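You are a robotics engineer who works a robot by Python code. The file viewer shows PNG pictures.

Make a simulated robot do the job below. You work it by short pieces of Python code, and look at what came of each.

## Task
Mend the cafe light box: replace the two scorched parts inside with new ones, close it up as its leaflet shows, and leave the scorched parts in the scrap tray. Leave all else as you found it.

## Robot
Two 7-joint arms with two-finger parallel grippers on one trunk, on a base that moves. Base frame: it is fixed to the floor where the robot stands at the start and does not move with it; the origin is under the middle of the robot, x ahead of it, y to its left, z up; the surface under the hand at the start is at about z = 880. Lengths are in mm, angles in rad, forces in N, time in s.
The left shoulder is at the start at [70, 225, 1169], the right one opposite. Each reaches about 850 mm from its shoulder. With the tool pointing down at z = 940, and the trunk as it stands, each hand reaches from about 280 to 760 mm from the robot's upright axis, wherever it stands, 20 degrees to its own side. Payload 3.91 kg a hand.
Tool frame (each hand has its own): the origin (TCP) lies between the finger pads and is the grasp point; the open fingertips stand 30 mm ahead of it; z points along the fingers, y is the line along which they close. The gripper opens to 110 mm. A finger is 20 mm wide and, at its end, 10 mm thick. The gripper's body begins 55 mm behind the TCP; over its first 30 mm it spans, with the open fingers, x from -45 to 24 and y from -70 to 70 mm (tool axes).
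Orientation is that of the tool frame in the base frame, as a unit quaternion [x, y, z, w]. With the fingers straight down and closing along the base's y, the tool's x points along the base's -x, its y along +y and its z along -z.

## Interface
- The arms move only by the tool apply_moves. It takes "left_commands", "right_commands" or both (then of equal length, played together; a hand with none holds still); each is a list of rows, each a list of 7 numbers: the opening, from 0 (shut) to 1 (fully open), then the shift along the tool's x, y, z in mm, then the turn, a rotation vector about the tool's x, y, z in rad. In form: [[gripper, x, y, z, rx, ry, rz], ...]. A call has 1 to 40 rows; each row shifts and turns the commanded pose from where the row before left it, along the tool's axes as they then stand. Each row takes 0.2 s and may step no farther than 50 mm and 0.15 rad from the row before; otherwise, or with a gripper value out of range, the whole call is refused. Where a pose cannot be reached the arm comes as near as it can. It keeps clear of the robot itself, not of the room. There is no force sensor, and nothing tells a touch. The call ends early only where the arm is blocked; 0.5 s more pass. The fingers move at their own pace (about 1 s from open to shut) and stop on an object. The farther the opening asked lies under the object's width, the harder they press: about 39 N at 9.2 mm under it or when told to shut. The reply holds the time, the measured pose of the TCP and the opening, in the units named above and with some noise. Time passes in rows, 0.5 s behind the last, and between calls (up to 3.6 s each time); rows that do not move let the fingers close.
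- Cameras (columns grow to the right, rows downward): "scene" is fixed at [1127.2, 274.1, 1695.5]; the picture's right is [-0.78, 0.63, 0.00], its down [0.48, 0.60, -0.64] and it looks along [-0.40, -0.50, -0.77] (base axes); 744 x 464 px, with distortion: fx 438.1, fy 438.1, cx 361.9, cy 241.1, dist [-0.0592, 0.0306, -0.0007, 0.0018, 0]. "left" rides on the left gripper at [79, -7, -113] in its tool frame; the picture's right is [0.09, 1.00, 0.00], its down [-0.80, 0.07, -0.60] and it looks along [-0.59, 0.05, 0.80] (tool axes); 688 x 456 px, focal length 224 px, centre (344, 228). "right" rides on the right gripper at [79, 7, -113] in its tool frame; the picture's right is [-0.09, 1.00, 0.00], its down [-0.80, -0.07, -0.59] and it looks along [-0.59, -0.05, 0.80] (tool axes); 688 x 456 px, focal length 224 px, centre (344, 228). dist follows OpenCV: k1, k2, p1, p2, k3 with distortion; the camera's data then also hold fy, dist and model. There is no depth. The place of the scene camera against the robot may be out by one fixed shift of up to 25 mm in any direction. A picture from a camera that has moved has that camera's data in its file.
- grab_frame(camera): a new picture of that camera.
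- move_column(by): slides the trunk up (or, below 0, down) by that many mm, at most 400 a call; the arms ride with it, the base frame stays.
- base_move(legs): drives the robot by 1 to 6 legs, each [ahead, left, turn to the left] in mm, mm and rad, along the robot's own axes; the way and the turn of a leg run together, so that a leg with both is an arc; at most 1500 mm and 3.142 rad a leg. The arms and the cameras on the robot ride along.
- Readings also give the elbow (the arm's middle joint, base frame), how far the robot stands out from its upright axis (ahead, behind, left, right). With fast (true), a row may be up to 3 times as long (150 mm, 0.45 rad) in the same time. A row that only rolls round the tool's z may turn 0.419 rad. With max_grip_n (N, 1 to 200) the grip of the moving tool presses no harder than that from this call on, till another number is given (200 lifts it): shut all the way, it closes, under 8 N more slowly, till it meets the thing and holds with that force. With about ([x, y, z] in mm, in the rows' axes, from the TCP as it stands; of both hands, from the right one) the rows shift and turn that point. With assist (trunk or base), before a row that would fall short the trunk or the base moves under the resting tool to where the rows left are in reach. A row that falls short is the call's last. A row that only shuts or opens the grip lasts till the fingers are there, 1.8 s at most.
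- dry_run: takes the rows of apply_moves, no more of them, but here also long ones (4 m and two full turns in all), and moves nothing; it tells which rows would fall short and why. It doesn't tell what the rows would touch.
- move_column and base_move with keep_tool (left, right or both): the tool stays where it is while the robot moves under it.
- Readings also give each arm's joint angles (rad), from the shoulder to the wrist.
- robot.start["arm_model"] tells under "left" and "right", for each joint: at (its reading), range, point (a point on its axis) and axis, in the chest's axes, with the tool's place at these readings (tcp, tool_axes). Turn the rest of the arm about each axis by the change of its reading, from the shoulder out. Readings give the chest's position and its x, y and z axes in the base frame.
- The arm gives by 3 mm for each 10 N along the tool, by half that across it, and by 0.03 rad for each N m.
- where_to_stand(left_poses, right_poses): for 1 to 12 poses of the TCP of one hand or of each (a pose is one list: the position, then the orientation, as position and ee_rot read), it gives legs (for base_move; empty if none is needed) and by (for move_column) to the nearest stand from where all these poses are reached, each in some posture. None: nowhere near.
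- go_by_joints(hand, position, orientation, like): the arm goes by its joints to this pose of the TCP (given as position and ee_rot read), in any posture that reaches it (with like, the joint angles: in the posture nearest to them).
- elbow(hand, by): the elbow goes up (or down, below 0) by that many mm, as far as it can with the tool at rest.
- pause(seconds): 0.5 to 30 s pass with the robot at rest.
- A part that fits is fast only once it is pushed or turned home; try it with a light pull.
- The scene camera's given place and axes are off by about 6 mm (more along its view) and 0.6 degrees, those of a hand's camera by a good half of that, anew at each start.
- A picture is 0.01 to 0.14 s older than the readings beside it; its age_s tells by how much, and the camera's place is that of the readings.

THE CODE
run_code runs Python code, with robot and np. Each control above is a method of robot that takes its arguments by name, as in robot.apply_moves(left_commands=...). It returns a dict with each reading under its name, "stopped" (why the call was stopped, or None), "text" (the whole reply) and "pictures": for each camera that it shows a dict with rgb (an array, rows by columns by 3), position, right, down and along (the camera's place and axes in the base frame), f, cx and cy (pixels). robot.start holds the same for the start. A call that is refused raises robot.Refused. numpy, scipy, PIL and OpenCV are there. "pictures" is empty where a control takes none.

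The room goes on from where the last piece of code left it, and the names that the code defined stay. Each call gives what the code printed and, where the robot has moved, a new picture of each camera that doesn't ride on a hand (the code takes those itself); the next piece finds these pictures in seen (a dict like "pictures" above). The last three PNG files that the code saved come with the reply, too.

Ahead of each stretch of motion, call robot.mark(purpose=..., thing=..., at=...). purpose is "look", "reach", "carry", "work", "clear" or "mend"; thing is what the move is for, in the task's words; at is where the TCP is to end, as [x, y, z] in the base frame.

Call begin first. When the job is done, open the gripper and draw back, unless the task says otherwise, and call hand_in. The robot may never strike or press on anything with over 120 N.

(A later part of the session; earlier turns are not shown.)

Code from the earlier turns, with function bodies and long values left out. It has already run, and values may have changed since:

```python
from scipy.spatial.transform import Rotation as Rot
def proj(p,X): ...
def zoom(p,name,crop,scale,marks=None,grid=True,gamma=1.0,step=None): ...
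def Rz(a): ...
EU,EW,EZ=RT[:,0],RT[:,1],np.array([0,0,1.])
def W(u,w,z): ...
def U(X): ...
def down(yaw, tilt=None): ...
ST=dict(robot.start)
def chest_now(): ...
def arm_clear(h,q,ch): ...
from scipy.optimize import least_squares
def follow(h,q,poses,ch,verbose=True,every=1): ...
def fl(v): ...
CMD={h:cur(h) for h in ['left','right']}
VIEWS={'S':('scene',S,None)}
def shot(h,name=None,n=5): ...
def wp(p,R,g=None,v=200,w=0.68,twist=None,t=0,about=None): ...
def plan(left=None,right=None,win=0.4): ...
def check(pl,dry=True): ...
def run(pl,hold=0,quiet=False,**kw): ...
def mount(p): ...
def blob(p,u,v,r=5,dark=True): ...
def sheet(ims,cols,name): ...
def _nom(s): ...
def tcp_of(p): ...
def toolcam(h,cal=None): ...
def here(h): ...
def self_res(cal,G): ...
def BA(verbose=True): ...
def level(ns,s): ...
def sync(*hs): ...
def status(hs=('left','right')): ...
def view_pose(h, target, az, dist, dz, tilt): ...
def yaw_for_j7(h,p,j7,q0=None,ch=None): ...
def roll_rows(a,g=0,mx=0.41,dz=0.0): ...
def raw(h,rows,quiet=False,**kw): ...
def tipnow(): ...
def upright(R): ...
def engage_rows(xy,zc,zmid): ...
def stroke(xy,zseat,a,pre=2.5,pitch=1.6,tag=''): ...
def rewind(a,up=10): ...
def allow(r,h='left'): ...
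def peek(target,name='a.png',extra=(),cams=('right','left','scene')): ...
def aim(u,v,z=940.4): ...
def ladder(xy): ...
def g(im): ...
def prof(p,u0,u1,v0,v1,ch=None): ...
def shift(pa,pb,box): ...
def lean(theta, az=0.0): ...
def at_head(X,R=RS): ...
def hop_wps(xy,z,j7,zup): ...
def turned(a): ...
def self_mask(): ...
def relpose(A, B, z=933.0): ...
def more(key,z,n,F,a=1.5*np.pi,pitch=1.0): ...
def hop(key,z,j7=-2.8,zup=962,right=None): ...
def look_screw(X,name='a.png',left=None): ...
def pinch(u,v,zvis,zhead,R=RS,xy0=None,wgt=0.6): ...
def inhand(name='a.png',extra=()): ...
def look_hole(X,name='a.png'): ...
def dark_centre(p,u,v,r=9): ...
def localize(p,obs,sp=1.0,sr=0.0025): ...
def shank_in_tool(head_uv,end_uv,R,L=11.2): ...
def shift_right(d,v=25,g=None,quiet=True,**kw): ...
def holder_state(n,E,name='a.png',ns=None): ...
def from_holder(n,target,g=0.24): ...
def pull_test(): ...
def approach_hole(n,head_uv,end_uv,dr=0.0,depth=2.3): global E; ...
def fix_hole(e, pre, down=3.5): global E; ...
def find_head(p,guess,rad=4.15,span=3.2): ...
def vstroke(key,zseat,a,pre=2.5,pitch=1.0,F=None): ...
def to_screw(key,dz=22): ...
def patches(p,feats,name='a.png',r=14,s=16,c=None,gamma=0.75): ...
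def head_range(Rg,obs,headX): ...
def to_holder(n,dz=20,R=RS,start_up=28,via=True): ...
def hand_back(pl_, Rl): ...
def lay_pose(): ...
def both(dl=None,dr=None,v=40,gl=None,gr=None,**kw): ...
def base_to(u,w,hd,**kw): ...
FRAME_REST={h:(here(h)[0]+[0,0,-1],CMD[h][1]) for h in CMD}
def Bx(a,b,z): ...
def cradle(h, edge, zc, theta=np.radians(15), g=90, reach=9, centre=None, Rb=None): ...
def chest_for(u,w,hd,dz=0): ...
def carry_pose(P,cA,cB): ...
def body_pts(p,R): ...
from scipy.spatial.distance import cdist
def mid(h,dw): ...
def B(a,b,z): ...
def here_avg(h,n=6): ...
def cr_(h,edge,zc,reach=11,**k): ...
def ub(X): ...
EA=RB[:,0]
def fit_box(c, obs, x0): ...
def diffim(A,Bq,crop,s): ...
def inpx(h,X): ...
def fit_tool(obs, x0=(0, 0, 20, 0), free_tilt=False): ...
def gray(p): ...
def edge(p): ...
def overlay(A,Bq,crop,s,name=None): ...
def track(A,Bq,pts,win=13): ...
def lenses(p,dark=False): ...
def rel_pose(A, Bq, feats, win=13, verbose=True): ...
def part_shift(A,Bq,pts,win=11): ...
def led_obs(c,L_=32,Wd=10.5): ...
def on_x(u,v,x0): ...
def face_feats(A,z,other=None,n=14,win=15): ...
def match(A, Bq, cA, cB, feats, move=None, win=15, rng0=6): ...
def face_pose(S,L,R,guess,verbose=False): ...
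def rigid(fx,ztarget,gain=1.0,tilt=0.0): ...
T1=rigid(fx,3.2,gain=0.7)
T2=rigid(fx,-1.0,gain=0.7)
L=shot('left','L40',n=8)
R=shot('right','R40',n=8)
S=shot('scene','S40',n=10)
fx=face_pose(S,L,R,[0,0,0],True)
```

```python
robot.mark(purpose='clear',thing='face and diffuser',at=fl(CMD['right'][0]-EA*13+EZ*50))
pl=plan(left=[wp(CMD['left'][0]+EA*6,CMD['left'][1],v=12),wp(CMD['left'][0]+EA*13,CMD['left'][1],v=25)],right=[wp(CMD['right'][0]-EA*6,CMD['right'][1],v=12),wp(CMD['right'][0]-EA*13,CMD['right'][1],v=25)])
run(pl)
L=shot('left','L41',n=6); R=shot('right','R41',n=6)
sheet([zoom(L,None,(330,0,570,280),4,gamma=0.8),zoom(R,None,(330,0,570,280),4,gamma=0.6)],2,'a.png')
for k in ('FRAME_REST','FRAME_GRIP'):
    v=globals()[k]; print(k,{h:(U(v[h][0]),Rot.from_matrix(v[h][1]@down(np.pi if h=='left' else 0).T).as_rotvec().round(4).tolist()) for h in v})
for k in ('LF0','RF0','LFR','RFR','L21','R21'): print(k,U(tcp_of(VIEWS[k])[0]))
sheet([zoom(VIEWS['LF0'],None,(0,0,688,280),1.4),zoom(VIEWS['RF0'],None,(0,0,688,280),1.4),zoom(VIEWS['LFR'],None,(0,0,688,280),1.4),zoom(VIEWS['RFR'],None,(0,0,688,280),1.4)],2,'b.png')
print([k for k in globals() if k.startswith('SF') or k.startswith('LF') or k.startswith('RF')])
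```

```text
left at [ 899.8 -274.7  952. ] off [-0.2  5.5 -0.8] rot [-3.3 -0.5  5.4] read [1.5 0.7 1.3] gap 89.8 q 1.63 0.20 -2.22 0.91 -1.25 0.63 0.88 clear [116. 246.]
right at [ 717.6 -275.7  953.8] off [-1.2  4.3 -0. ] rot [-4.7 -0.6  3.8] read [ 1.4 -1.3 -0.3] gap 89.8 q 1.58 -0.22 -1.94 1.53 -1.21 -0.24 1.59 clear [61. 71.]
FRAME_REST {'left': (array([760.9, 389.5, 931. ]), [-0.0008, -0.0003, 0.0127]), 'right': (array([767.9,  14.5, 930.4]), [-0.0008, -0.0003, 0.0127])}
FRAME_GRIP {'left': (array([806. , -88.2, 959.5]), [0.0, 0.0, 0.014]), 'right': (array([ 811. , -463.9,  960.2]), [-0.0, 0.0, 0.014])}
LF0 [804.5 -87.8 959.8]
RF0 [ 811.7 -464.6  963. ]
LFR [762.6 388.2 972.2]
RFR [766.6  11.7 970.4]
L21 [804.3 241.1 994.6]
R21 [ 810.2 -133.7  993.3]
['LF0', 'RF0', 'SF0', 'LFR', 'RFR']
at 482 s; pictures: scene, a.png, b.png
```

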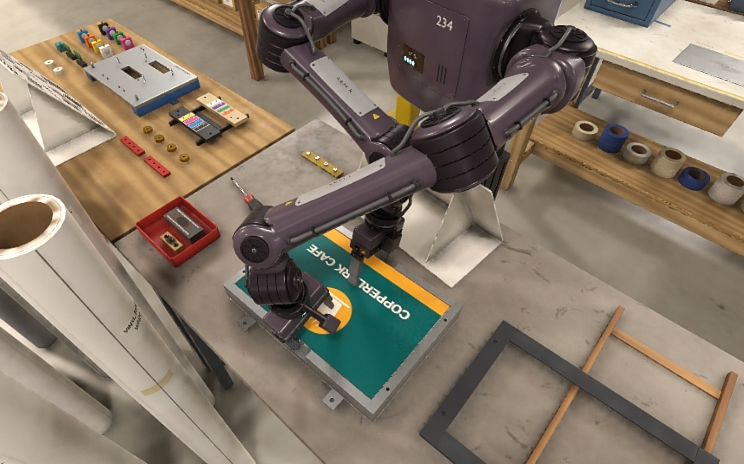

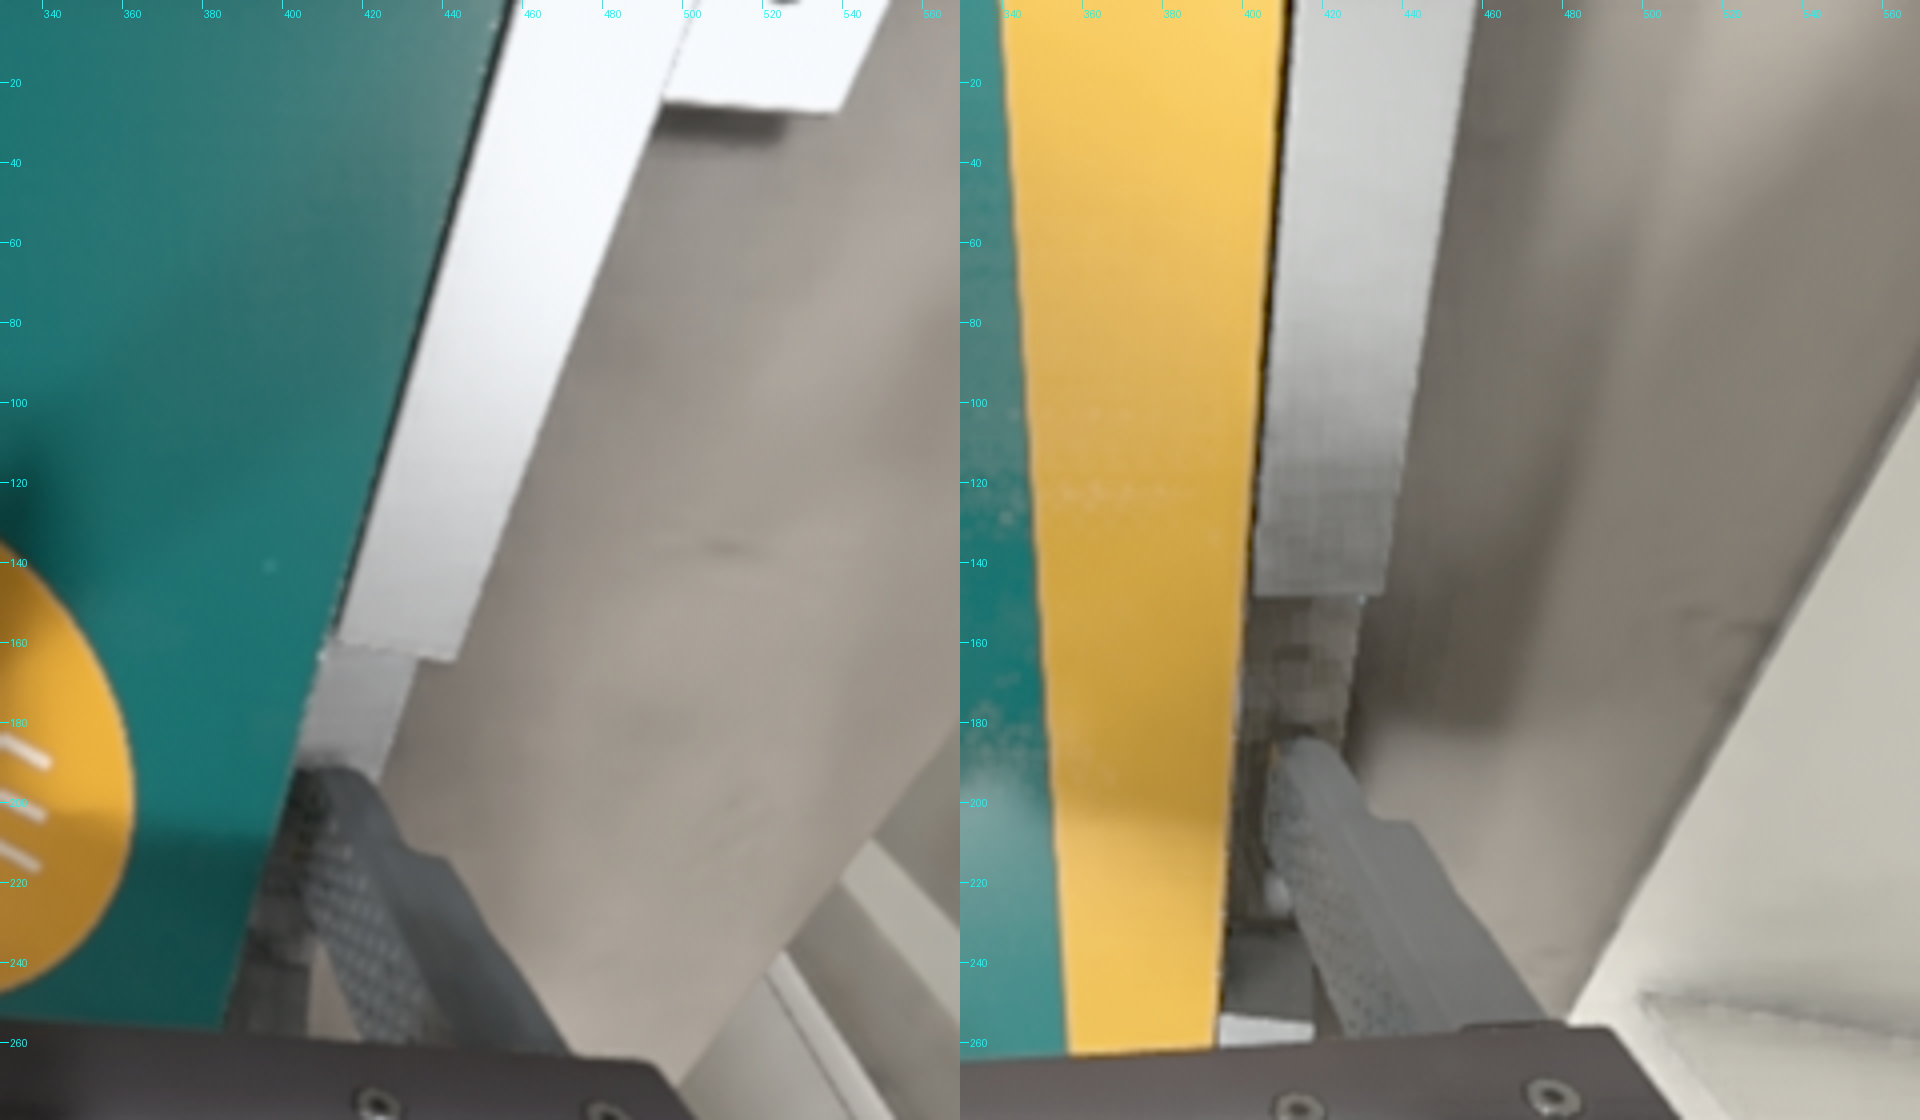

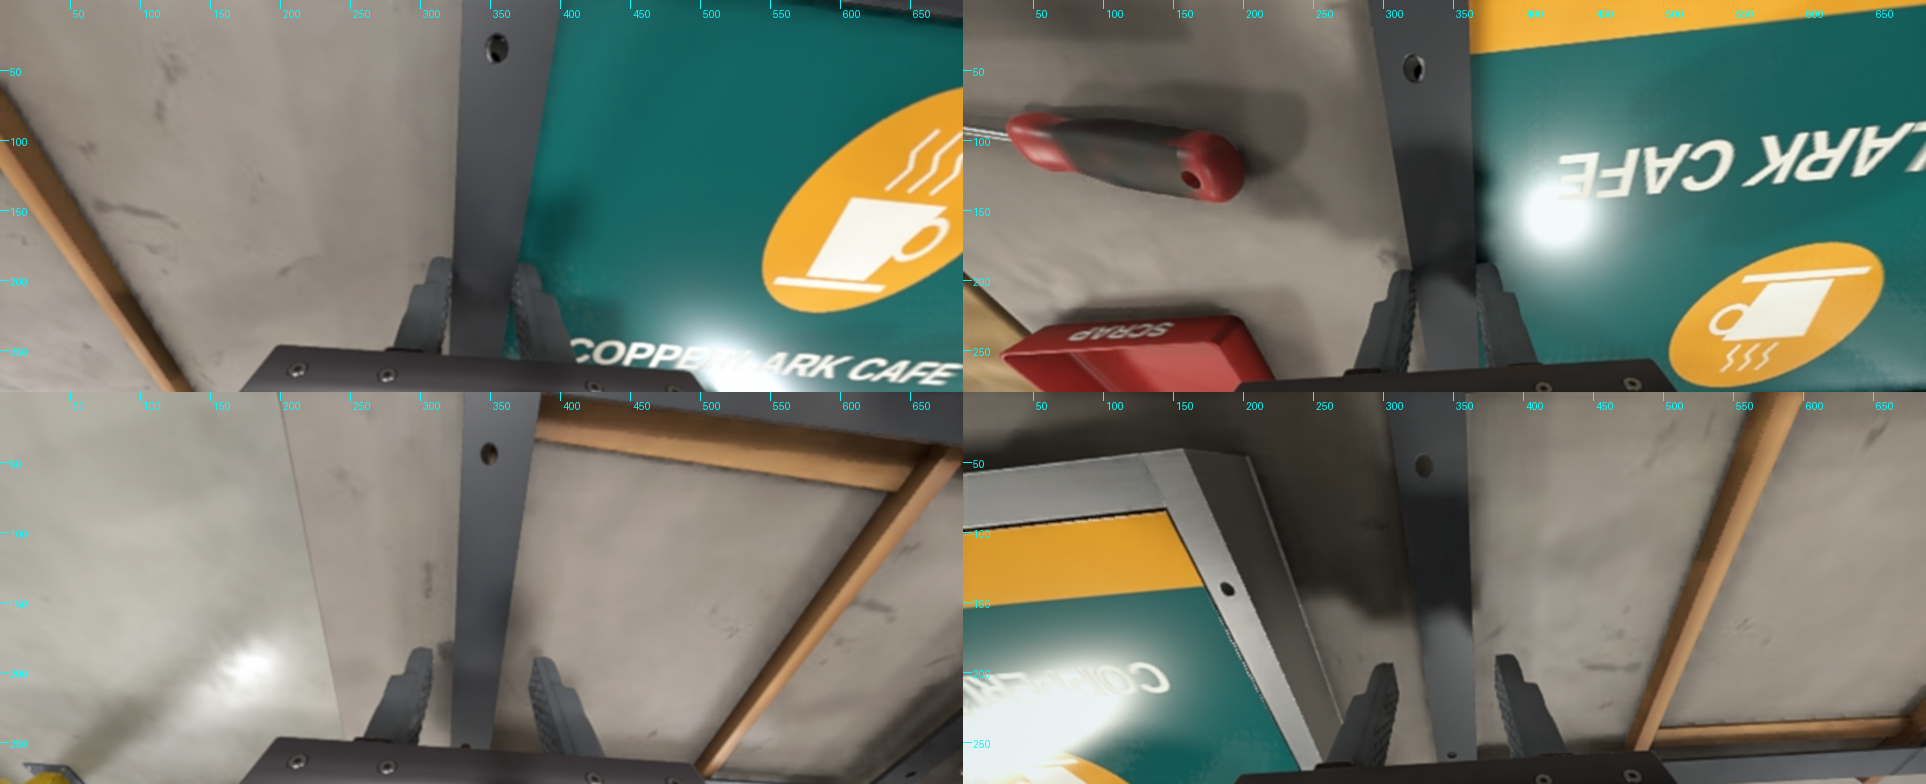

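```python
sync('left','right')
ch0=chest_now(); ch1=chest_for(317,90,0.175); h0=np.arctan2(ch0[1][1,0],ch0[1][0,0])
PRE={h:(FRAME_REST[h][0]+EZ*62,FRAME_REST[h][1]) for h in CMD}
PRE0={h:carry_pose(PRE[h],ch1,ch0) for h in PRE}; print({h:U(PRE0[h][0]) for h in PRE})
pl=plan(left=[wp(CMD['left'][0]+EZ*38+EA*2,CMD['left'][1],v=100),wp(CMD['left'][0]+W(0,50,48),CMD['left'][1],v=170),wp(*PRE0['left'],g=0.44,v=180)],
        right=[wp(CMD['right'][0]+EZ*38-EA*2,CMD['right'][1],v=100),wp(CMD['right'][0]+W(10,-50,48),CMD['right'][1],v=170),wp(*PRE0['right'],g=0.44,v=180)],win=0.45)
dd=[round(cdist(body_pts(*a),body_pts(*b)).min()) for a,b in zip(pl['left'][0],pl['right'][0])]; print(dd); check(pl)
for h in ('left','right'):
    q,mc,me=follow(h,ST[h+'_joint angles'],pl[h][0],ch0,False)
    print(h,np.array([np.round(arm_clear(h,q,chest_for(317,-350+440*t,h0+(0.175-h0)*t))) for t in np.linspace(0,1,10)]).T)
print([U(p[0]).round().tolist() for p in pl['right'][0]])
```

```text
{'left': array([ 801.1, -119.9,  993. ]), 'right': array([ 751.9, -491.8,  992.4])}
[61, 62, 63, 68, 57, 69, 101, 130, 150, 161, 162, 153, 140, 140, 153, 179, 209, 226, 231]
left n=19 err [0.1 0. ] minclear [116.6 177.6]  2.15  0.89 -2.56  1.93 -0.97  0.16 -0.64 elbow [ 638.   58. 1414.] clear arm 161 hand 178
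right n=19 err [0. 0.] minclear [56.7 66.7]  1.52  0.46 -1.71  1.72 -1.41 -0.07  2.82 elbow [ 617. -739. 1304.] clear arm 149 hand 100
every row is in reach
left [[162. 173. 190. 214. 246. 281. 321. 362. 405. 450.]
 [177. 169. 174. 196. 229. 270. 315. 364. 414. 465.]]
right [[149. 124. 108. 104. 104. 104. 104. 104. 104. 104.]
 [100.  97.  94.  91.  87.  83.  79.  79. 102. 143.]]
[[717.0, -276.0, 958.0], [717.0, -276.0, 971.0], [718.0, -283.0, 987.0], [722.0, -303.0, 997.0], [727.0, -326.0, 1000.0], [730.0, -341.0, 1001.0], [732.0, -354.0, 1000.0], [734.0, -367.0, 999.0], [735.0, -379.0, 999.0], [737.0, -392.0, 998.0], [739.0, -404.0, 997.0], [741.0, -417.0, 997.0], [743.0, -430.0, 996.0], [745.0, -442.0, 995.0], [747.0, -455.0, 995.0], [748.0, -468.0, 994.0], [750.0, -480.0, 993.0], [751.0, -489.0, 993.0], [752.0, -492.0, 992.0]]
at 482 s; pictures: scene
```

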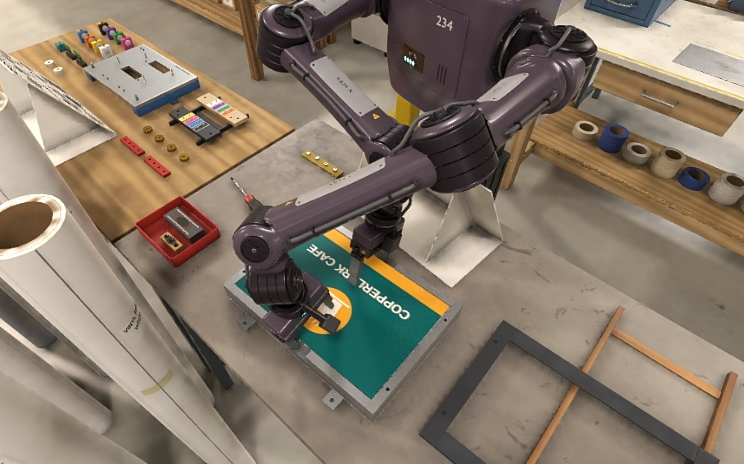

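```python
robot.mark(purpose='reach',thing='frame',at=fl(FRAME_REST['right'][0]))
run(pl)
base_to(317,92,0.175)
```

```text
left at [ 802.  -119.5  993. ] off [ 0.8  0.4 -0. ] rot [ 0.  -3.7  0.9] read [1.8 0.5 3.6] gap 48.4 q 1.91 1.03 -2.20 1.89 -1.20 0.06 -0.74 clear [153. 180.]
right at [ 751.7 -492.   991.6] off [-0.3 -0.2 -0.8] rot [ 0.1  1.8 -6.3] read [ 1.   0.4 -0.8] gap 48.5 q 1.68 0.42 -1.91 1.75 -1.26 0.04 2.88 clear [161. 102.]
base at [317.   97.8   0. ] 0.178
left at [758.6 405.6 993.9] off [0.6 1.  2.6] rot [-0.7 -4.4  0.8] read [0.4 0.1 0.8] gap 48.4 q 1.91 1.03 -2.20 1.89 -1.20 0.06 -0.74 clear [462. 480.]
right at [766.4  29.1 992. ] off [-0.7 -0.4  1. ] rot [-0.1 -1.5 -5.6] read [ 0.8 -0.2  0.9] gap 48.5 q 1.68 0.42 -1.91 1.75 -1.26 0.04 2.88 clear [128. 156.]
at 490 s; pictures: scene
```

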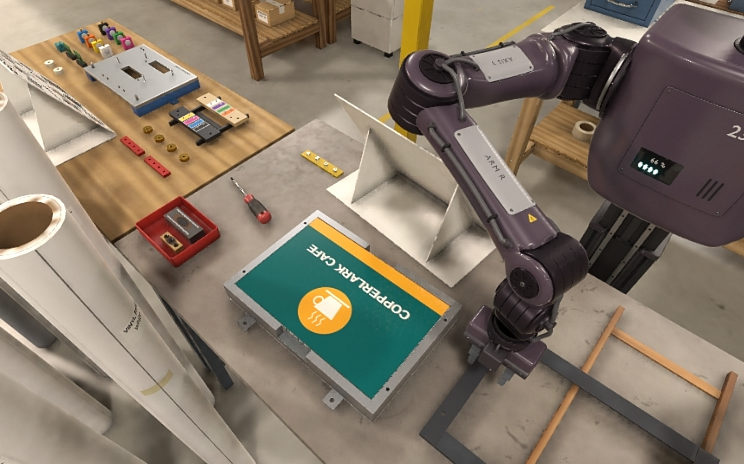

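```python
L=shot('left','L42',n=6); R=shot('right','R42',n=6); S=shot('scene','S42',n=8)
sheet([zoom(L,None,(250,0,450,270),4.5,gamma=0.7),zoom(R,None,(250,0,450,270),4.5,gamma=0.6)],2,'a.png')
sheet([zoom(VIEWS['LF0'],None,(290,0,420,270),5,gamma=0.7),zoom(VIEWS['RF0'],None,(270,0,400,270),5,gamma=0.6)],2,'b.png')
diffim(S,VIEWS['S22'],(210,200,620,464),4).save('c.png')
```

```text
at 490 s; pictures: a.png, b.png, c.png
```

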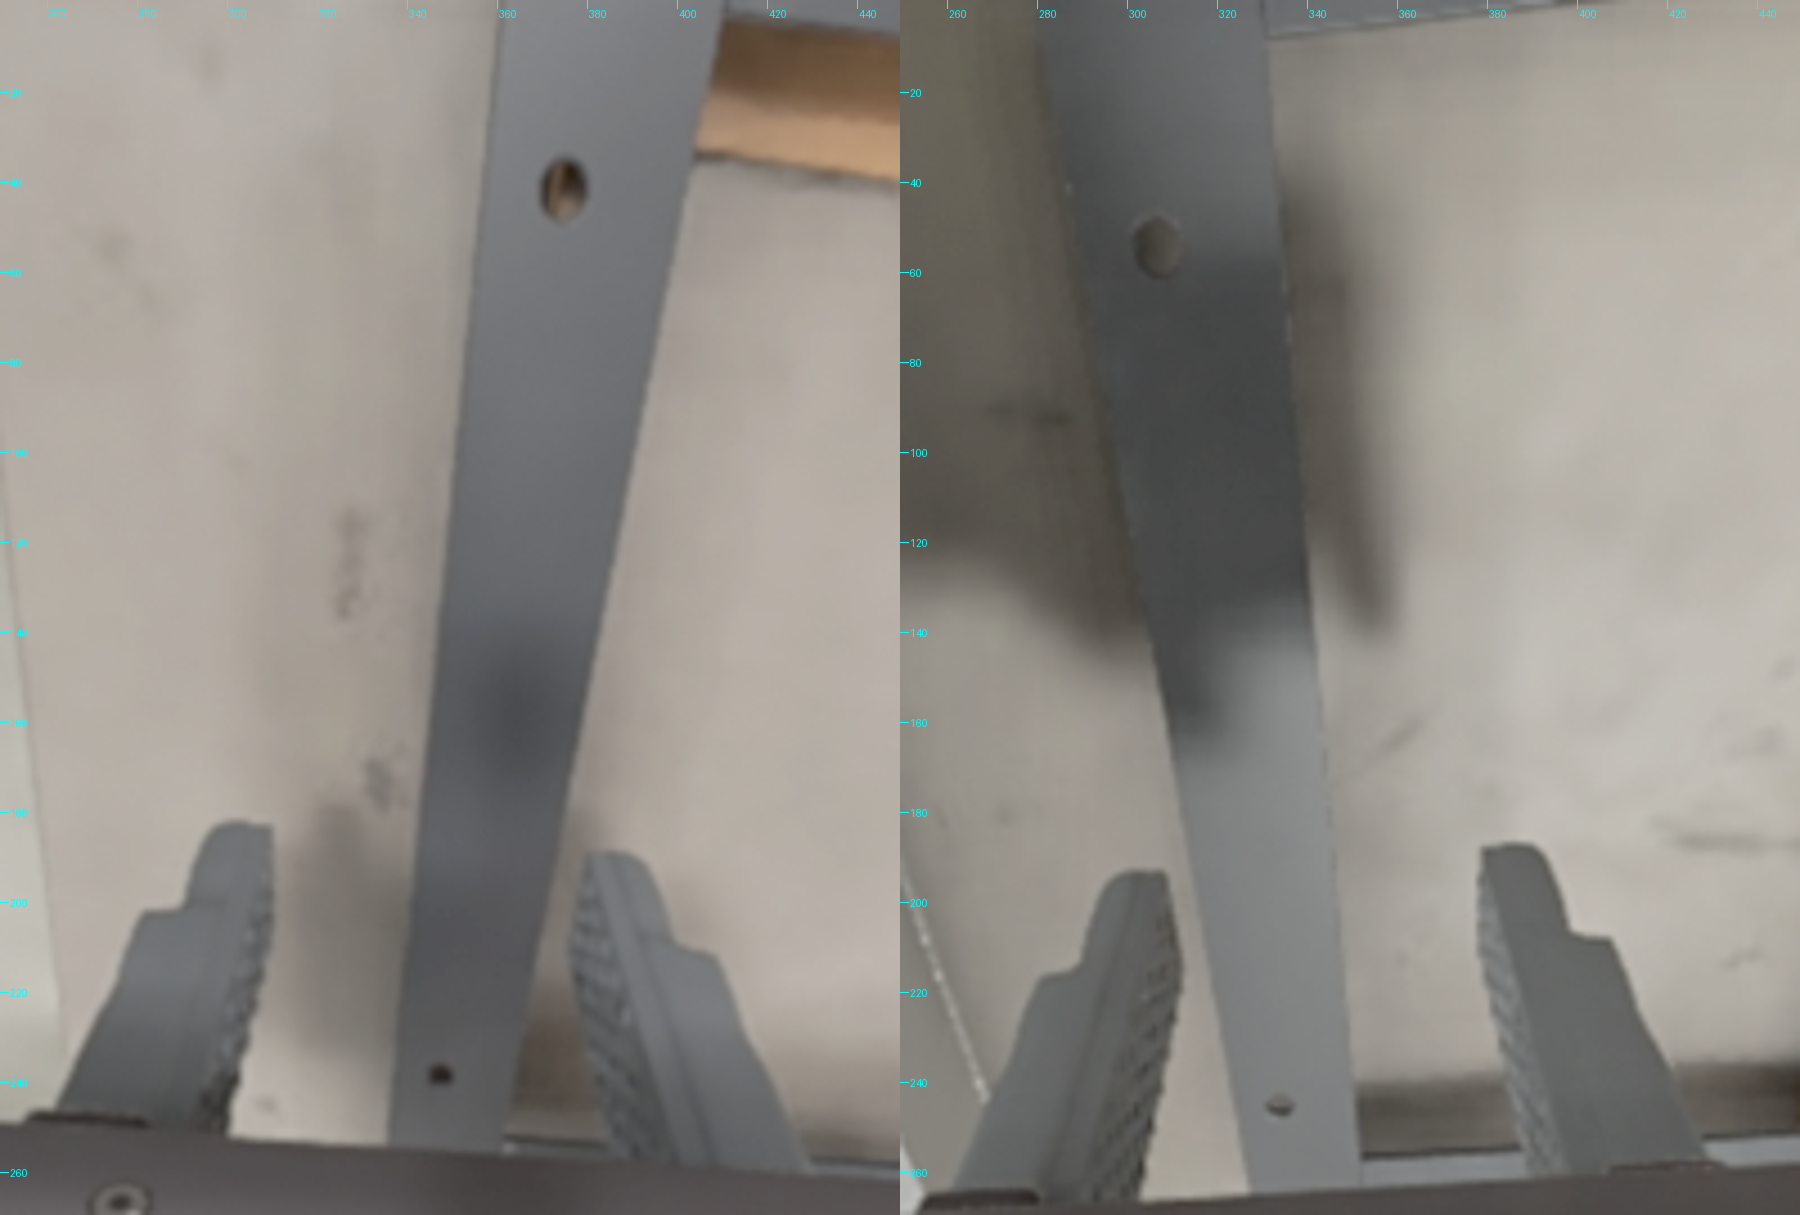

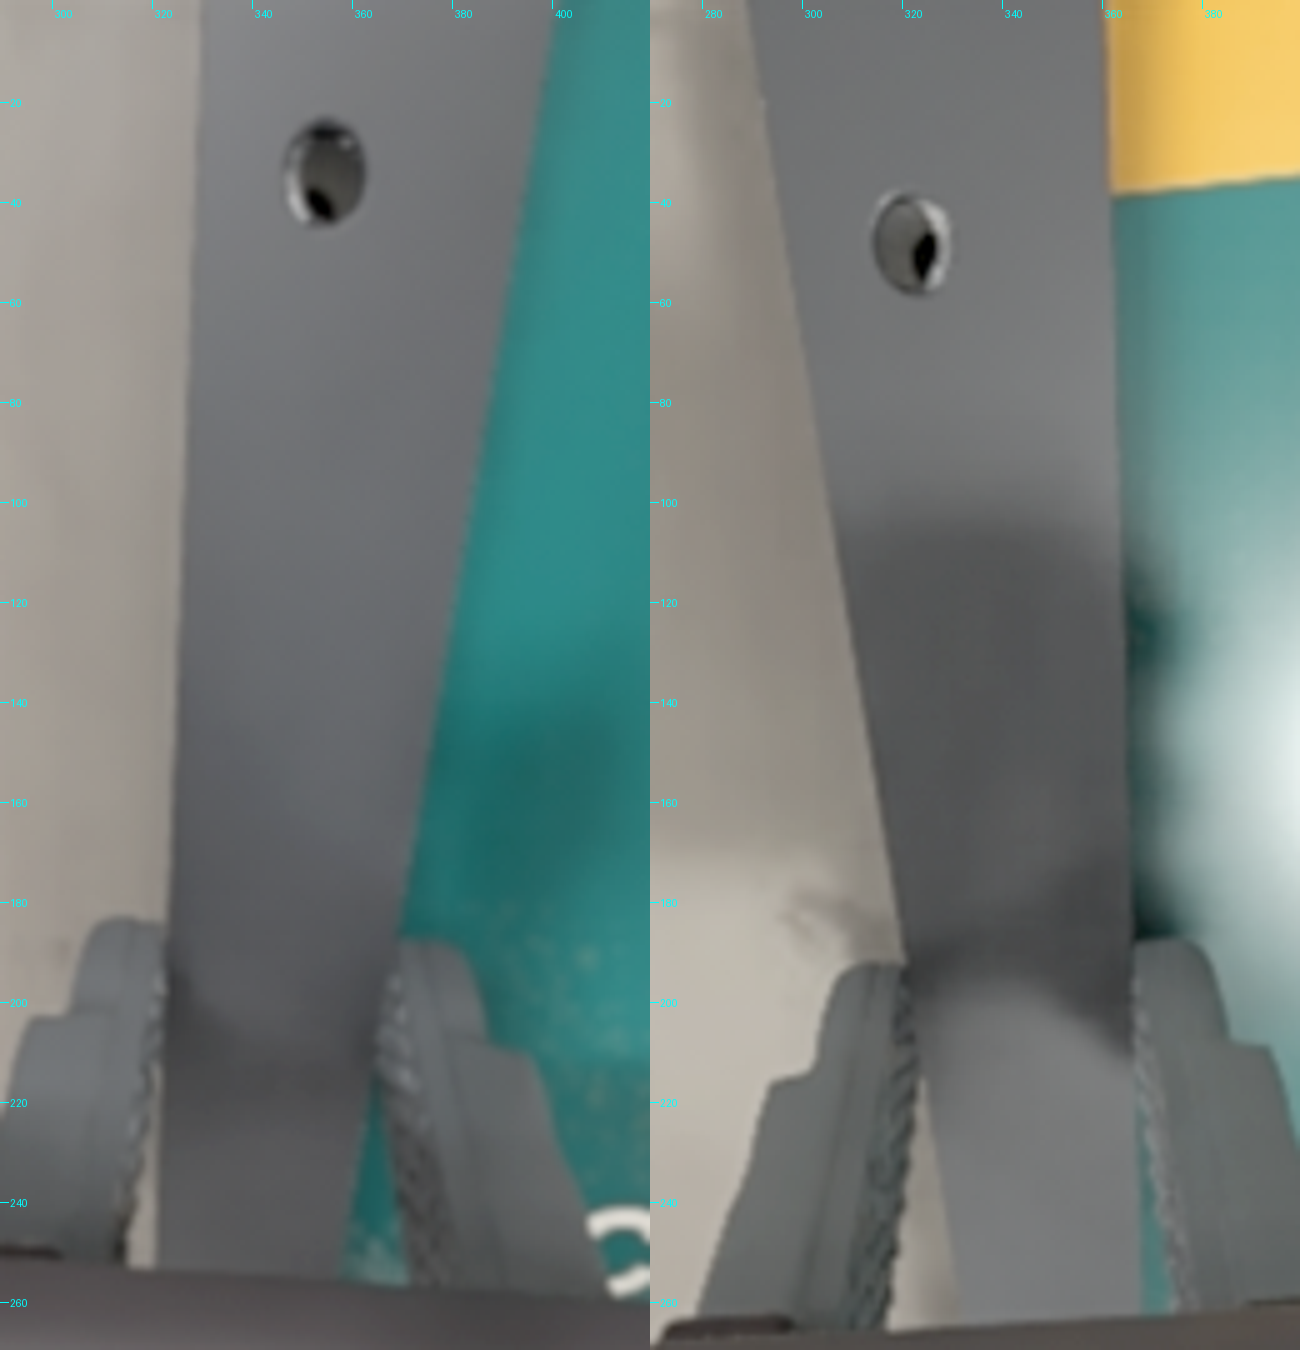

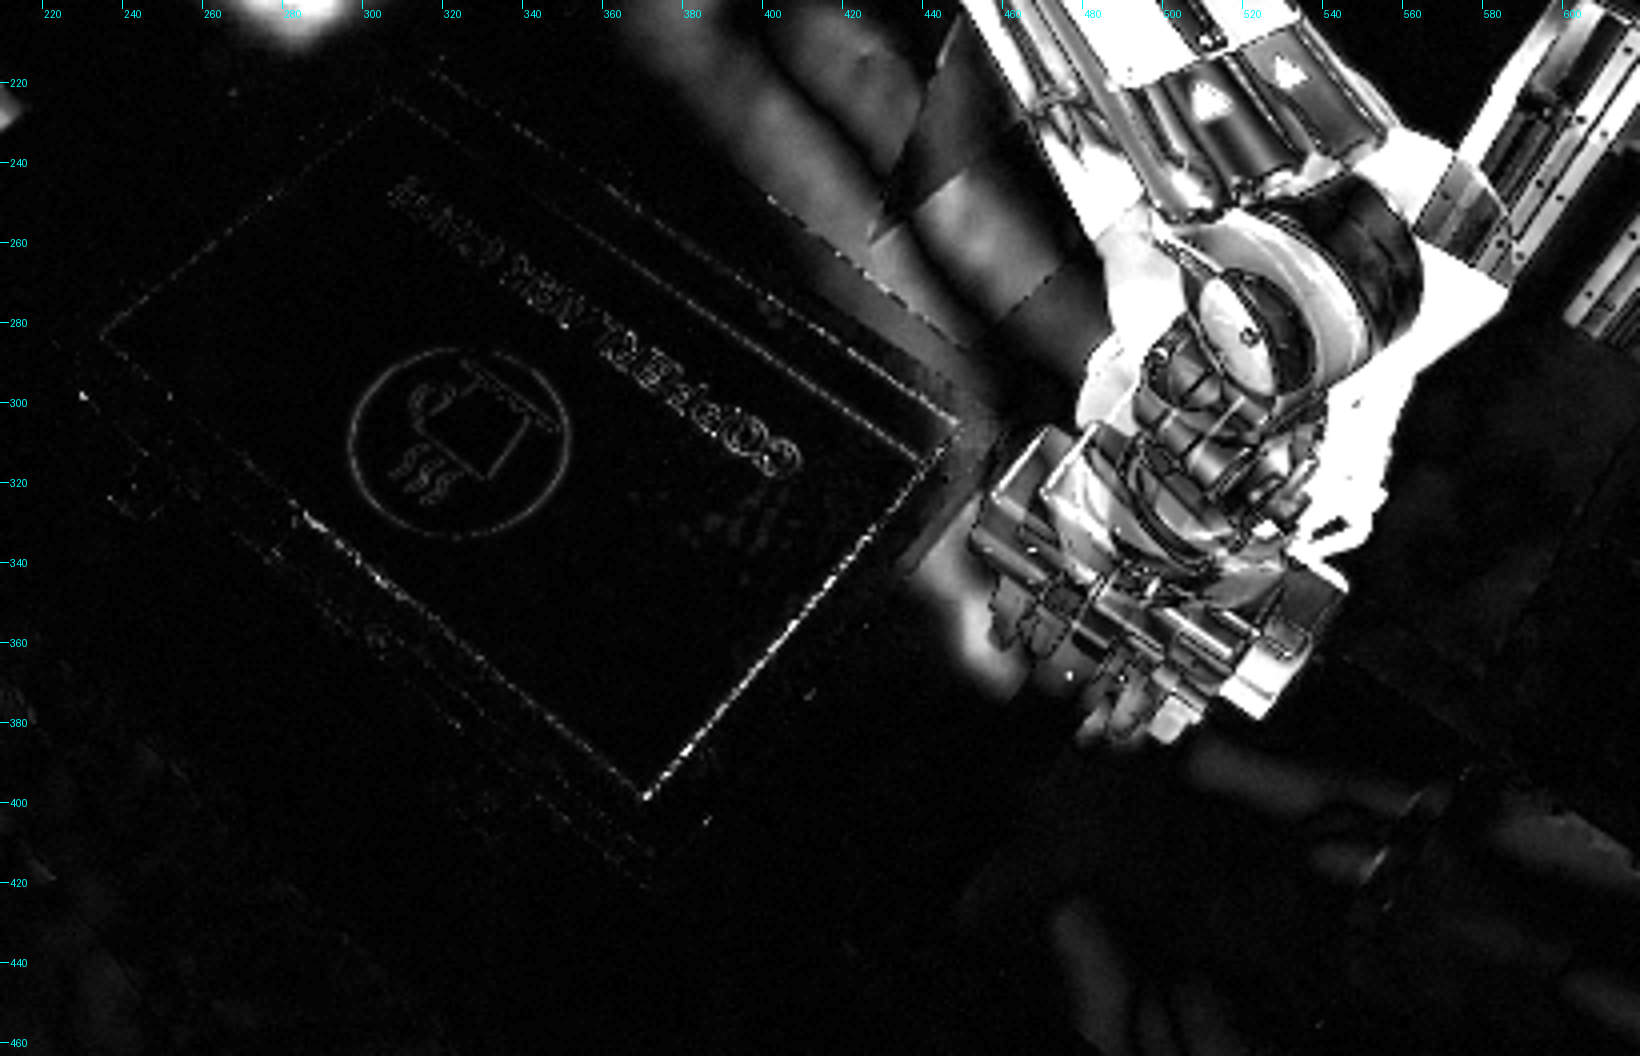

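```python
def bar_edges(p,l0,l1,r0,r1,rows):
    g=np.log(gray(p)+10); c=p['rgb'].astype(float); out=[]
    for side,(a,b) in ((-1,(l0,l1)),(1,(r0,r1))):
        for v in rows:
            u=a[0]+(b[0]-a[0])*(v-a[1])/(b[1]-a[1]); i=int(round(u)); seg=c[v-1:v+2,i-4:i+5].mean(0)
            d=np.linalg.norm(np.diff(seg,axis=0),axis=1); k=np.argmax(d); lo,hi=max(0,k-2),min(len(d),k+3); w=d[lo:hi]**1.5
            if d[k]>6: out.append((side,i-4+0.5+(w*np.arange(lo,hi)).sum()/w.sum(),v))
    return out
def fit_bar(h,p,edges,holes,x0):
    tc=toolcam(h); Rw=tcp_of(p)[1]; up=Rw.T@EZ
    def model(x):
        ex=np.array([np.cos(x[3]),np.sin(x[3]),0]); ex-=up*(ex@up); ex/=np.linalg.norm(ex); ey=np.cross(-up,ex); return x[:3],ex,ey
    def f(x):
        o,ex,ey=model(x); r=[]
        for s,u,v in edges:
            a=proj(tc,o+s*16*ey+80*ex); b=proj(tc,o+s*16*ey-40*ex); r.append(a[0]+(b[0]-a[0])*(v-a[1])/(b[1]-a[1])-u)
        for xx,uv in holes: r+=list(2*(proj(tc,o+xx*ex-4.1*ey)-np.array(uv)))
        return np.array(r)
    s=least_squares(f,x0,loss='soft_l1',f_scale=0.3); return s.x,np.sqrt((s.fun**2).mean())
np.set_printoptions(precision=3,suppress=True)
rows=list(range(14,250,12))
eL=bar_edges(L,(360.3,0),(335.7,253),(410.3,0),(361.3,254),rows); xL,e=fit_bar('left',L,eL,[(90,(374.8,41.5)),(-90,(347.3,238.3))],[0,15,88,0]); print('left',xL,e)
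eR=bar_edges(R,(279.3,0),(327.6,262),(330,8),(351.8,255),rows); xR,e=fit_bar('right',R,eR,[(90,(306.9,54.3)),(-90,(334,245))],[0,-15,88,0]); print('right',xR,e)
rows0=list(range(4,180,8))
A=VIEWS['LF0']; xL0,e=fit_bar('left',A,bar_edges(A,(329.8,0),(323,180),(400.5,0),(370,180),rows0),[(90,(354.5,34))],[0,0,26,0]); print('left ref',xL0,e)
A=VIEWS['RF0']; xR0,e=fit_bar('right',A,bar_edges(A,(289.3,0),(319,180),(360.4,0),(366.3,180),rows0),[(90,(321.8,48.3))],[0,0,26,0]); print('right ref',xR0,e)
for h,p,x in (('left',L,xL),('right',R,xR)):
    P,Rr=tcp_of(p); print(h,U(P+Rr@x[:3]))
np.set_printoptions(precision=1)
```

```text
left [ 2.48  16.24  90.443  0.008] 0.4622463892290687
right [ -2.247 -16.11   87.738   0.   ] 0.9962634883326006
left ref [-0.001  0.628 26.594 -0.001] 0.3428359421469988
right ref [-2.443 -0.161 27.508 -0.002] 0.5126374035126218
left [761.786 389.175 903.552]
right [768.996  12.91  904.252]
at 490 s; pictures: none, as the robot has not moved
```

```python
sync('left','right')
def bar_target(h,x,zt):
    P,Rr=CMD[h]; return P+Rr@np.array([x[0],x[1],x[2]-zt]),Rr@Rz(x[3])
def auto_bar(h,p,x0,rows,holes=(90,)):
    tc=toolcam(h); o=np.array(x0[:3],float); pts=[proj(tc,o+[xx,s*16,0]) for s in (-1,1) for xx in (100,-20)]
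    e=bar_edges(p,*pts,rows); g=gray(p); hs=[]
    for xx in holes:
        c=proj(tc,o+[xx,-4.1,0]); hs.append((xx,c))
    return e,hs
tg={'left':bar_target('left',xL,40),'right':bar_target('right',xR,40)}
run(plan(**{h:[wp(tg[h][0]+EZ*18,tg[h][1],v=80),wp(*tg[h],v=60)] for h in CMD}))
L=shot('left','L43',n=6); R=shot('right','R43',n=6)
sheet([zoom(L,None,(290,0,420,270),5,gamma=0.7,marks=[proj(toolcam('left'),[90,-4.1,40]),proj(toolcam('left'),[50,16,40]),proj(toolcam('left'),[50,-16,40])]),zoom(R,None,(270,0,400,270),5,gamma=0.6,marks=[proj(toolcam('right'),[90,-4.1,40]),proj(toolcam('right'),[50,16,40]),proj(toolcam('right'),[50,-16,40])])],2,'a.png')
```

```text
left at [760.7 388.3 942.8] off [-0.9 -1.  -0.7] rot [-0.8  5.  -2.6] read [ 2.3 -1.7  1.2] gap 48.4 q 1.73 0.96 -2.15 1.81 -1.11 -0.02 -0.74 clear [463. 471.]
right at [770.3  11.3 943.5] off [ 1.3 -1.7 -0.8] rot [-1.   0.1  0.8] read [-0.3  3.1 -1.4] gap 48.5 q 1.60 0.44 -1.98 1.70 -1.18 -0.03 2.81 clear [114. 154.]
at 492 s; pictures: scene, a.png
```

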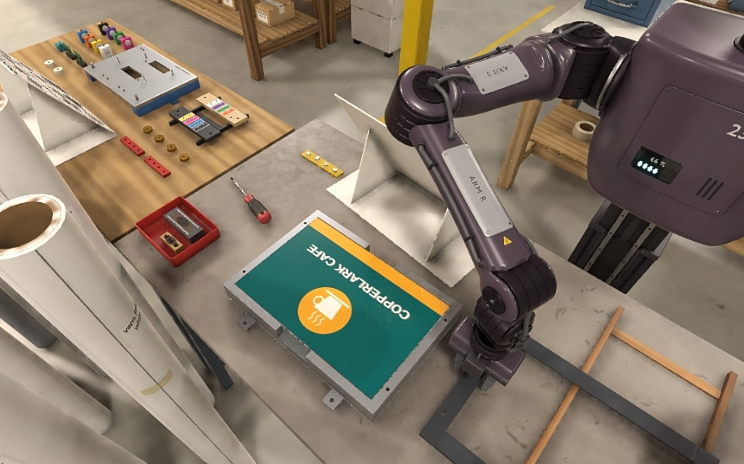

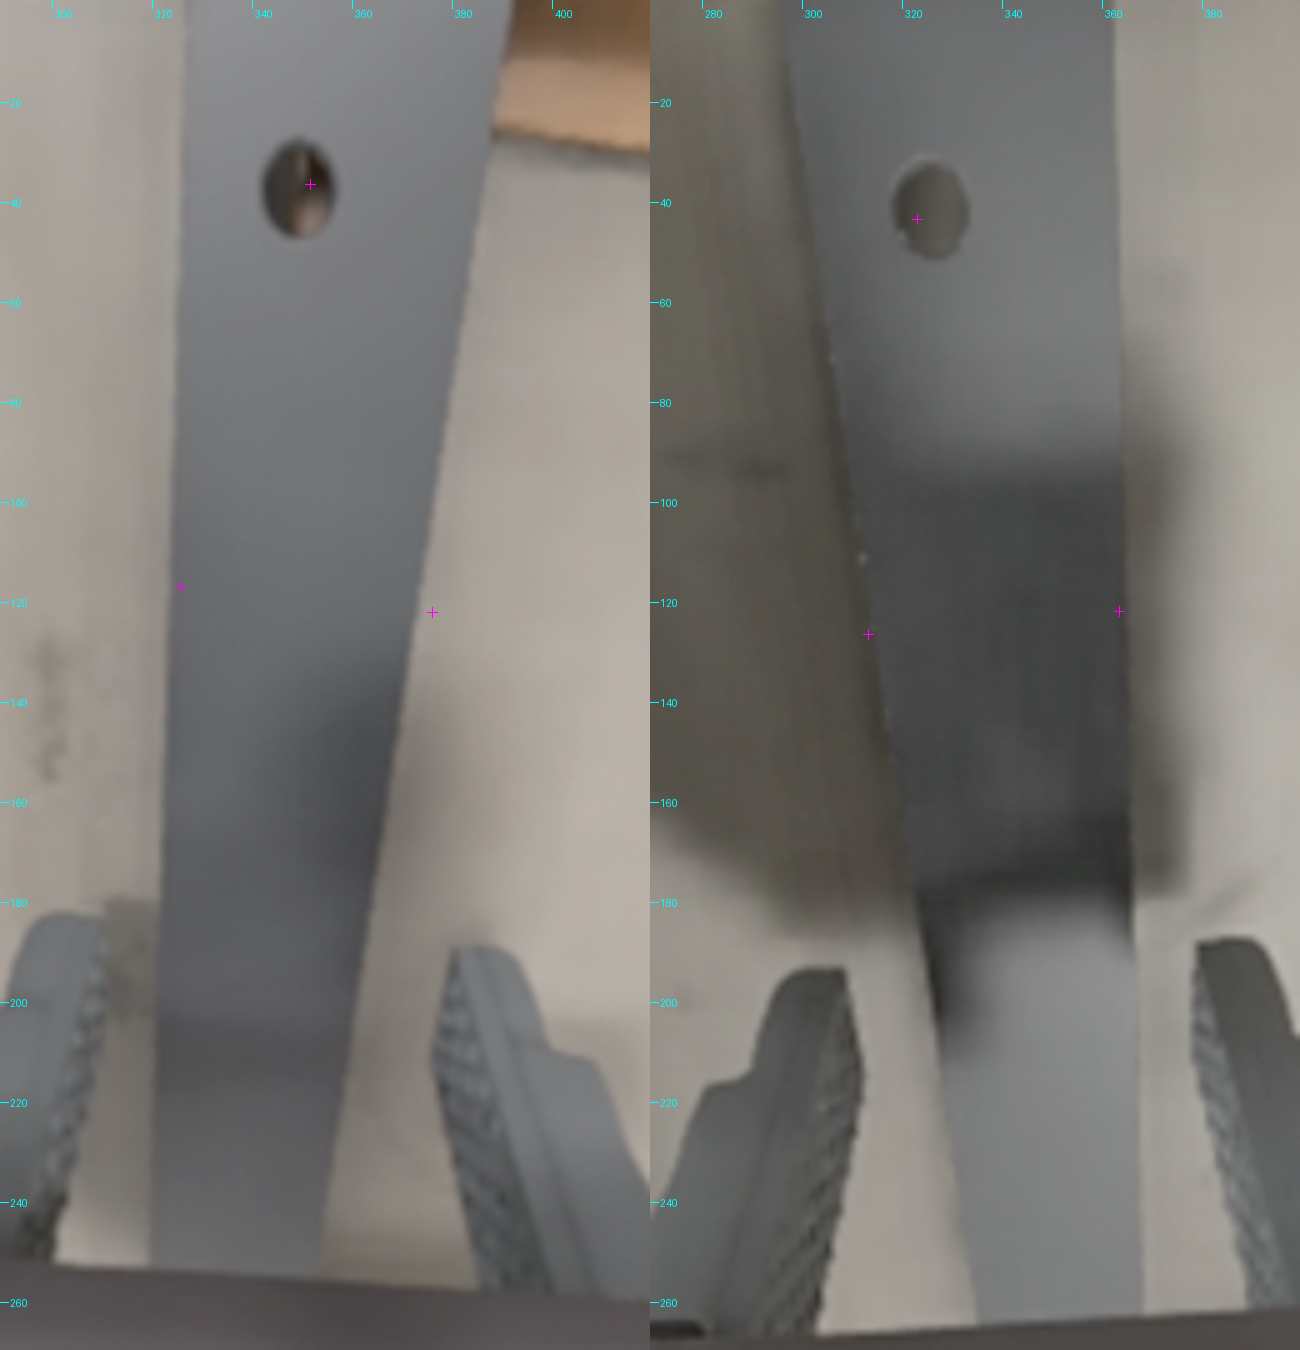

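```python
np.set_printoptions(precision=3,suppress=True)
rows=list(range(6,250,10))
xL,e=fit_bar('left',L,bar_edges(L,(326.7,0),(319.5,252),(392.6,0),(353.3,252),rows),[(90,(349.5,37.3))],[0,0,40,0]); print('left',xL,e)
xR,e=fit_bar('right',R,bar_edges(R,(296,0),(334.8,262),(362.2,0),(368.2,260),rows),[(90,(325.8,41.7))],[0,0,40,0]); print('right',xR,e)
np.set_printoptions(precision=1)
assert abs(xL[2]-40)<4 and abs(xR[2]-40)<4
tg={'left':bar_target('left',xL,26.4),'right':bar_target('right',xR,26.4)}
run(plan(**{h:[wp(*tg[h],v=30)] for h in CMD}))
L=shot('left','L44',n=6); R=shot('right','R44',n=6)
np.set_printoptions(precision=3,suppress=True)
print('left',fit_bar('left',L,bar_edges(L,(329,0),(322.5,180),(399.8,0),(369.5,180),rows0),[],[0,0,26,0]))
print('right',fit_bar('right',R,bar_edges(R,(289.3,0),(319,180),(360.9,0),(366.6,180),rows0),[],[0,0,26,0]))
np.set_printoptions(precision=1)
sheet([zoom(L,None,(290,0,420,270),5,gamma=0.7),zoom(R,None,(270,0,400,270),5,gamma=0.6)],2,'a.png')
```

```text
left [-0.449 -1.595 40.927 -0.002] 0.41299282776890767
right [ 0.477  0.792 37.786  0.003] 0.8364215921211127
left at [760.9 390.9 928.6] off [-0.3  0.1 -0.4] rot [ 1.9  4.7 -3.4] read [ 2.3 -1.   0.3] gap 48.4 q 1.69 0.95 -2.15 1.79 -1.08 -0.04 -0.75 clear [463. 475.]
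right at [769.9  13.7 933.3] off [ 1.5 -0.   0.5] rot [2.  1.6 3.6] read [-0.1 -0.6 -1.6] gap 48.5 q 1.58 0.43 -1.98 1.68 -1.16 -0.04 2.80 clear [111. 157.]
left (array([-6.906,  1.457, 26.604, -0.003]), np.float64(0.16088146046449595))
right (array([-0.693,  0.129, 27.476,  0.003]), np.float64(0.9048984587077818))
at 493 s; pictures: scene, a.png
```

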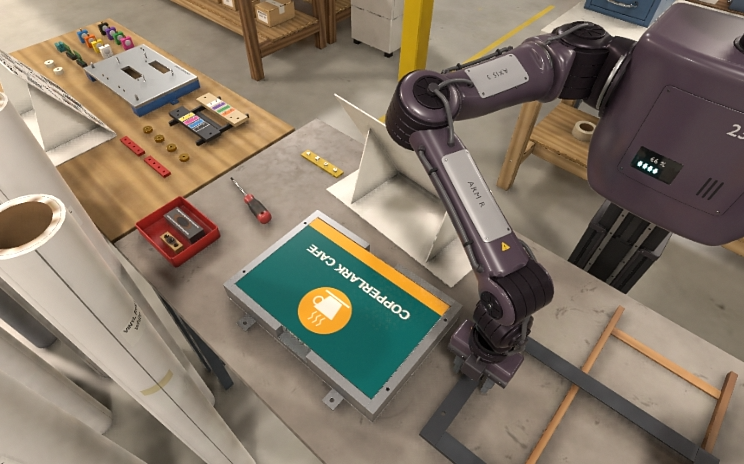

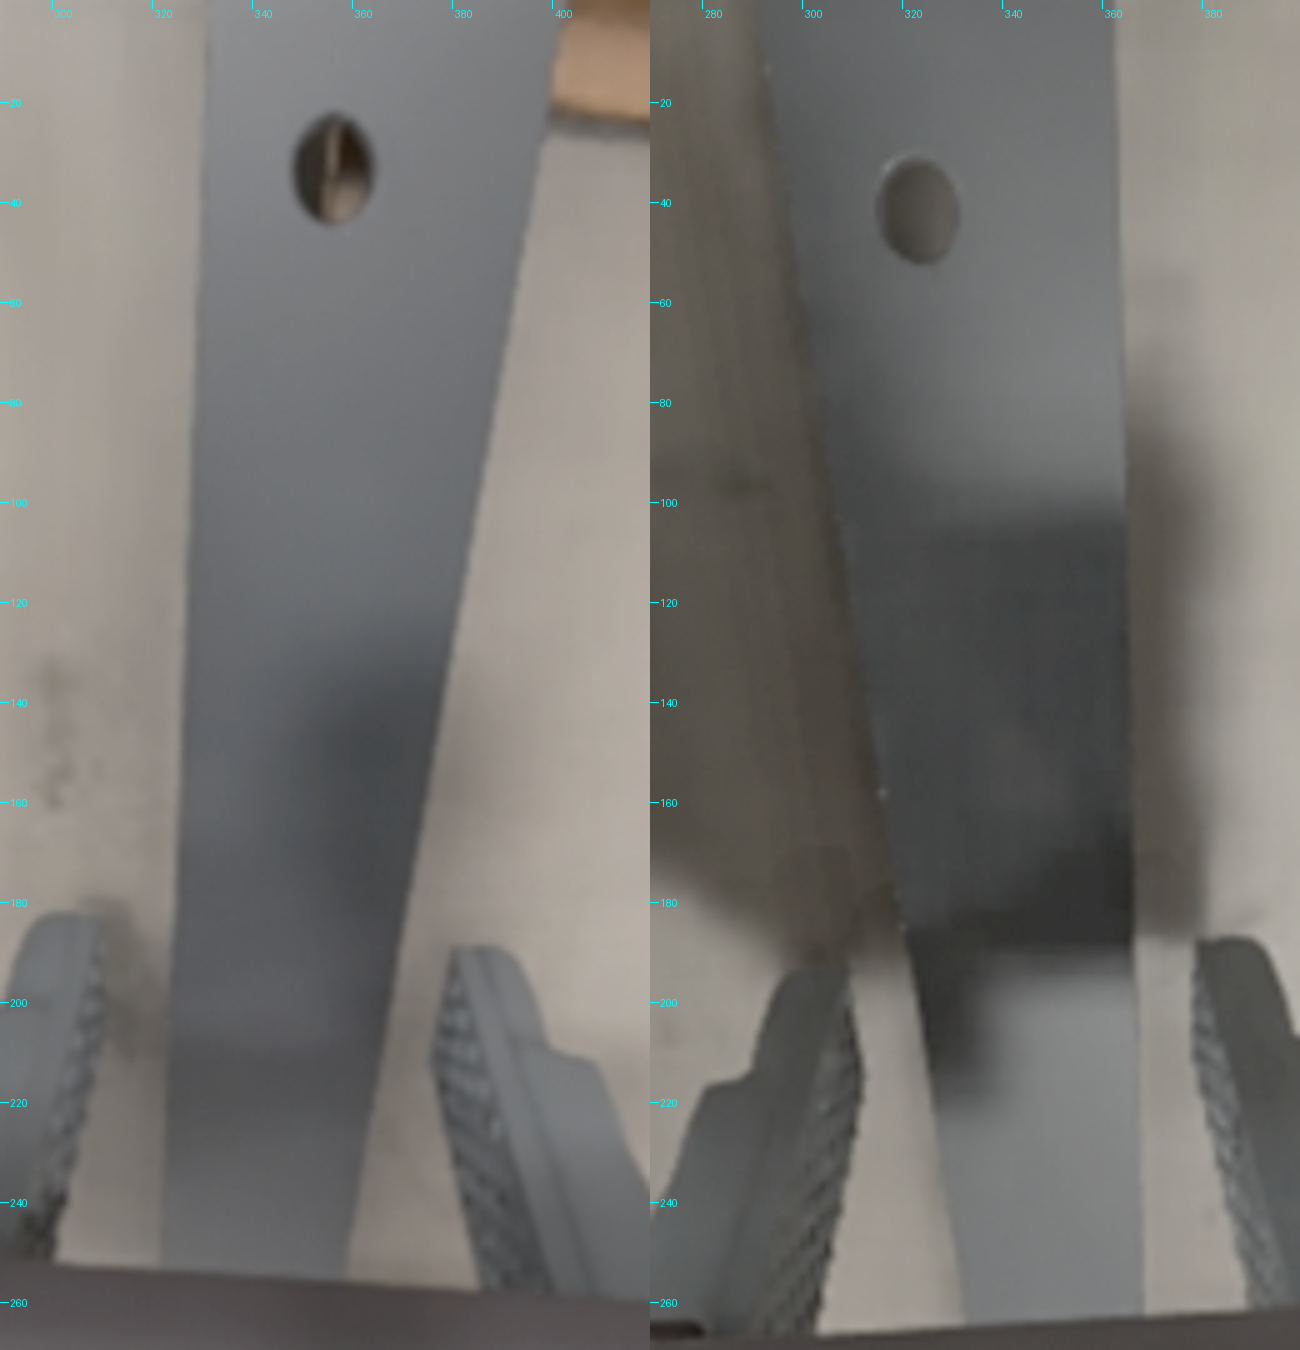

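```python
def bar_edges2(p,l0,l1,r0,r1,rows,chroma=(-1,)):
    c=p['rgb'].astype(float); ch=np.log(c[...,2]+5)-np.log(c[...,0]+5); out=[e for e in bar_edges(p,l0,l1,r0,r1,rows) if e[0] not in chroma]
    for side,(a,b) in ((-1,(l0,l1)),(1,(r0,r1))):
        if side not in chroma: continue
        sl=(b[0]-a[0])/(b[1]-a[1])
        for v in rows:
            u=a[0]+sl*(v-a[1]); xs=np.arange(-6,6.01,0.5); vs=np.arange(max(0,v-4),v+5)
            prof=np.mean([np.interp(u+sl*(vv-v)+xs,np.arange(688),ch[vv]) for vv in vs],0); lo,hi=prof[:4].mean(),prof[-4:].mean()
            if abs(hi-lo)>0.05: out.append((side,u+xs[-1]+0.25-0.5*np.clip((prof-lo)/(hi-lo),-0.2,1.2).sum(),v))
    return out
np.set_printoptions(precision=3,suppress=True)
rr=list(range(6,180,8))
print('now',fit_bar('right',R,bar_edges2(R,(290.3,0),(319.5,180),(362.4,0),(366.6,180),rr,(-1,1)),[(90,(323.3,41.8))],[0,0,26,0]))
print('now lower part',fit_bar('right',R,bar_edges(R,(290.3,0),(332.5,262),(362.4,0),(368.4,260),list(range(196,260,4)))+bar_edges2(R,(290.3,0),(319.5,180),(362.4,0),(366.6,180),rr,(-1,)),[(90,(323.3,41.8))],[0,0,26,0]))
A=VIEWS['RF0']; print('ref',fit_bar('right',A,bar_edges(A,(289.3,0),(319,180),(360.4,0),(366.3,180),rows0),[(90,(321.8,48.3))],[0,0,26,0]))
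for nm,Pq in (('now',R),('ref',A)):
    e=bar_edges(Pq,(290,0),(332.5,262),(361.5,0),(368,260),[226,234,242,250]); print(nm,[round(e[i+4][1]-e[i][1],2) for i in range(4)] if len(e)==8 else e)
np.set_printoptions(precision=1)
```

```text
now (array([ 0.017, -0.133, 28.876,  0.005]), np.float64(0.49923804320666165))
now lower part (array([-0.049,  0.253, 27.689,  0.002]), np.float64(0.44480183622722086))
ref (array([-2.443, -0.161, 27.508, -0.002]), np.float64(0.5126374035126218))
now [np.float64(41.26), np.float64(40.77), np.float64(39.52), np.float64(37.87)]
ref [np.float64(43.03), np.float64(41.55), np.float64(41.57), np.float64(38.01)]
at 493 s; pictures: none, as the robot has not moved
```

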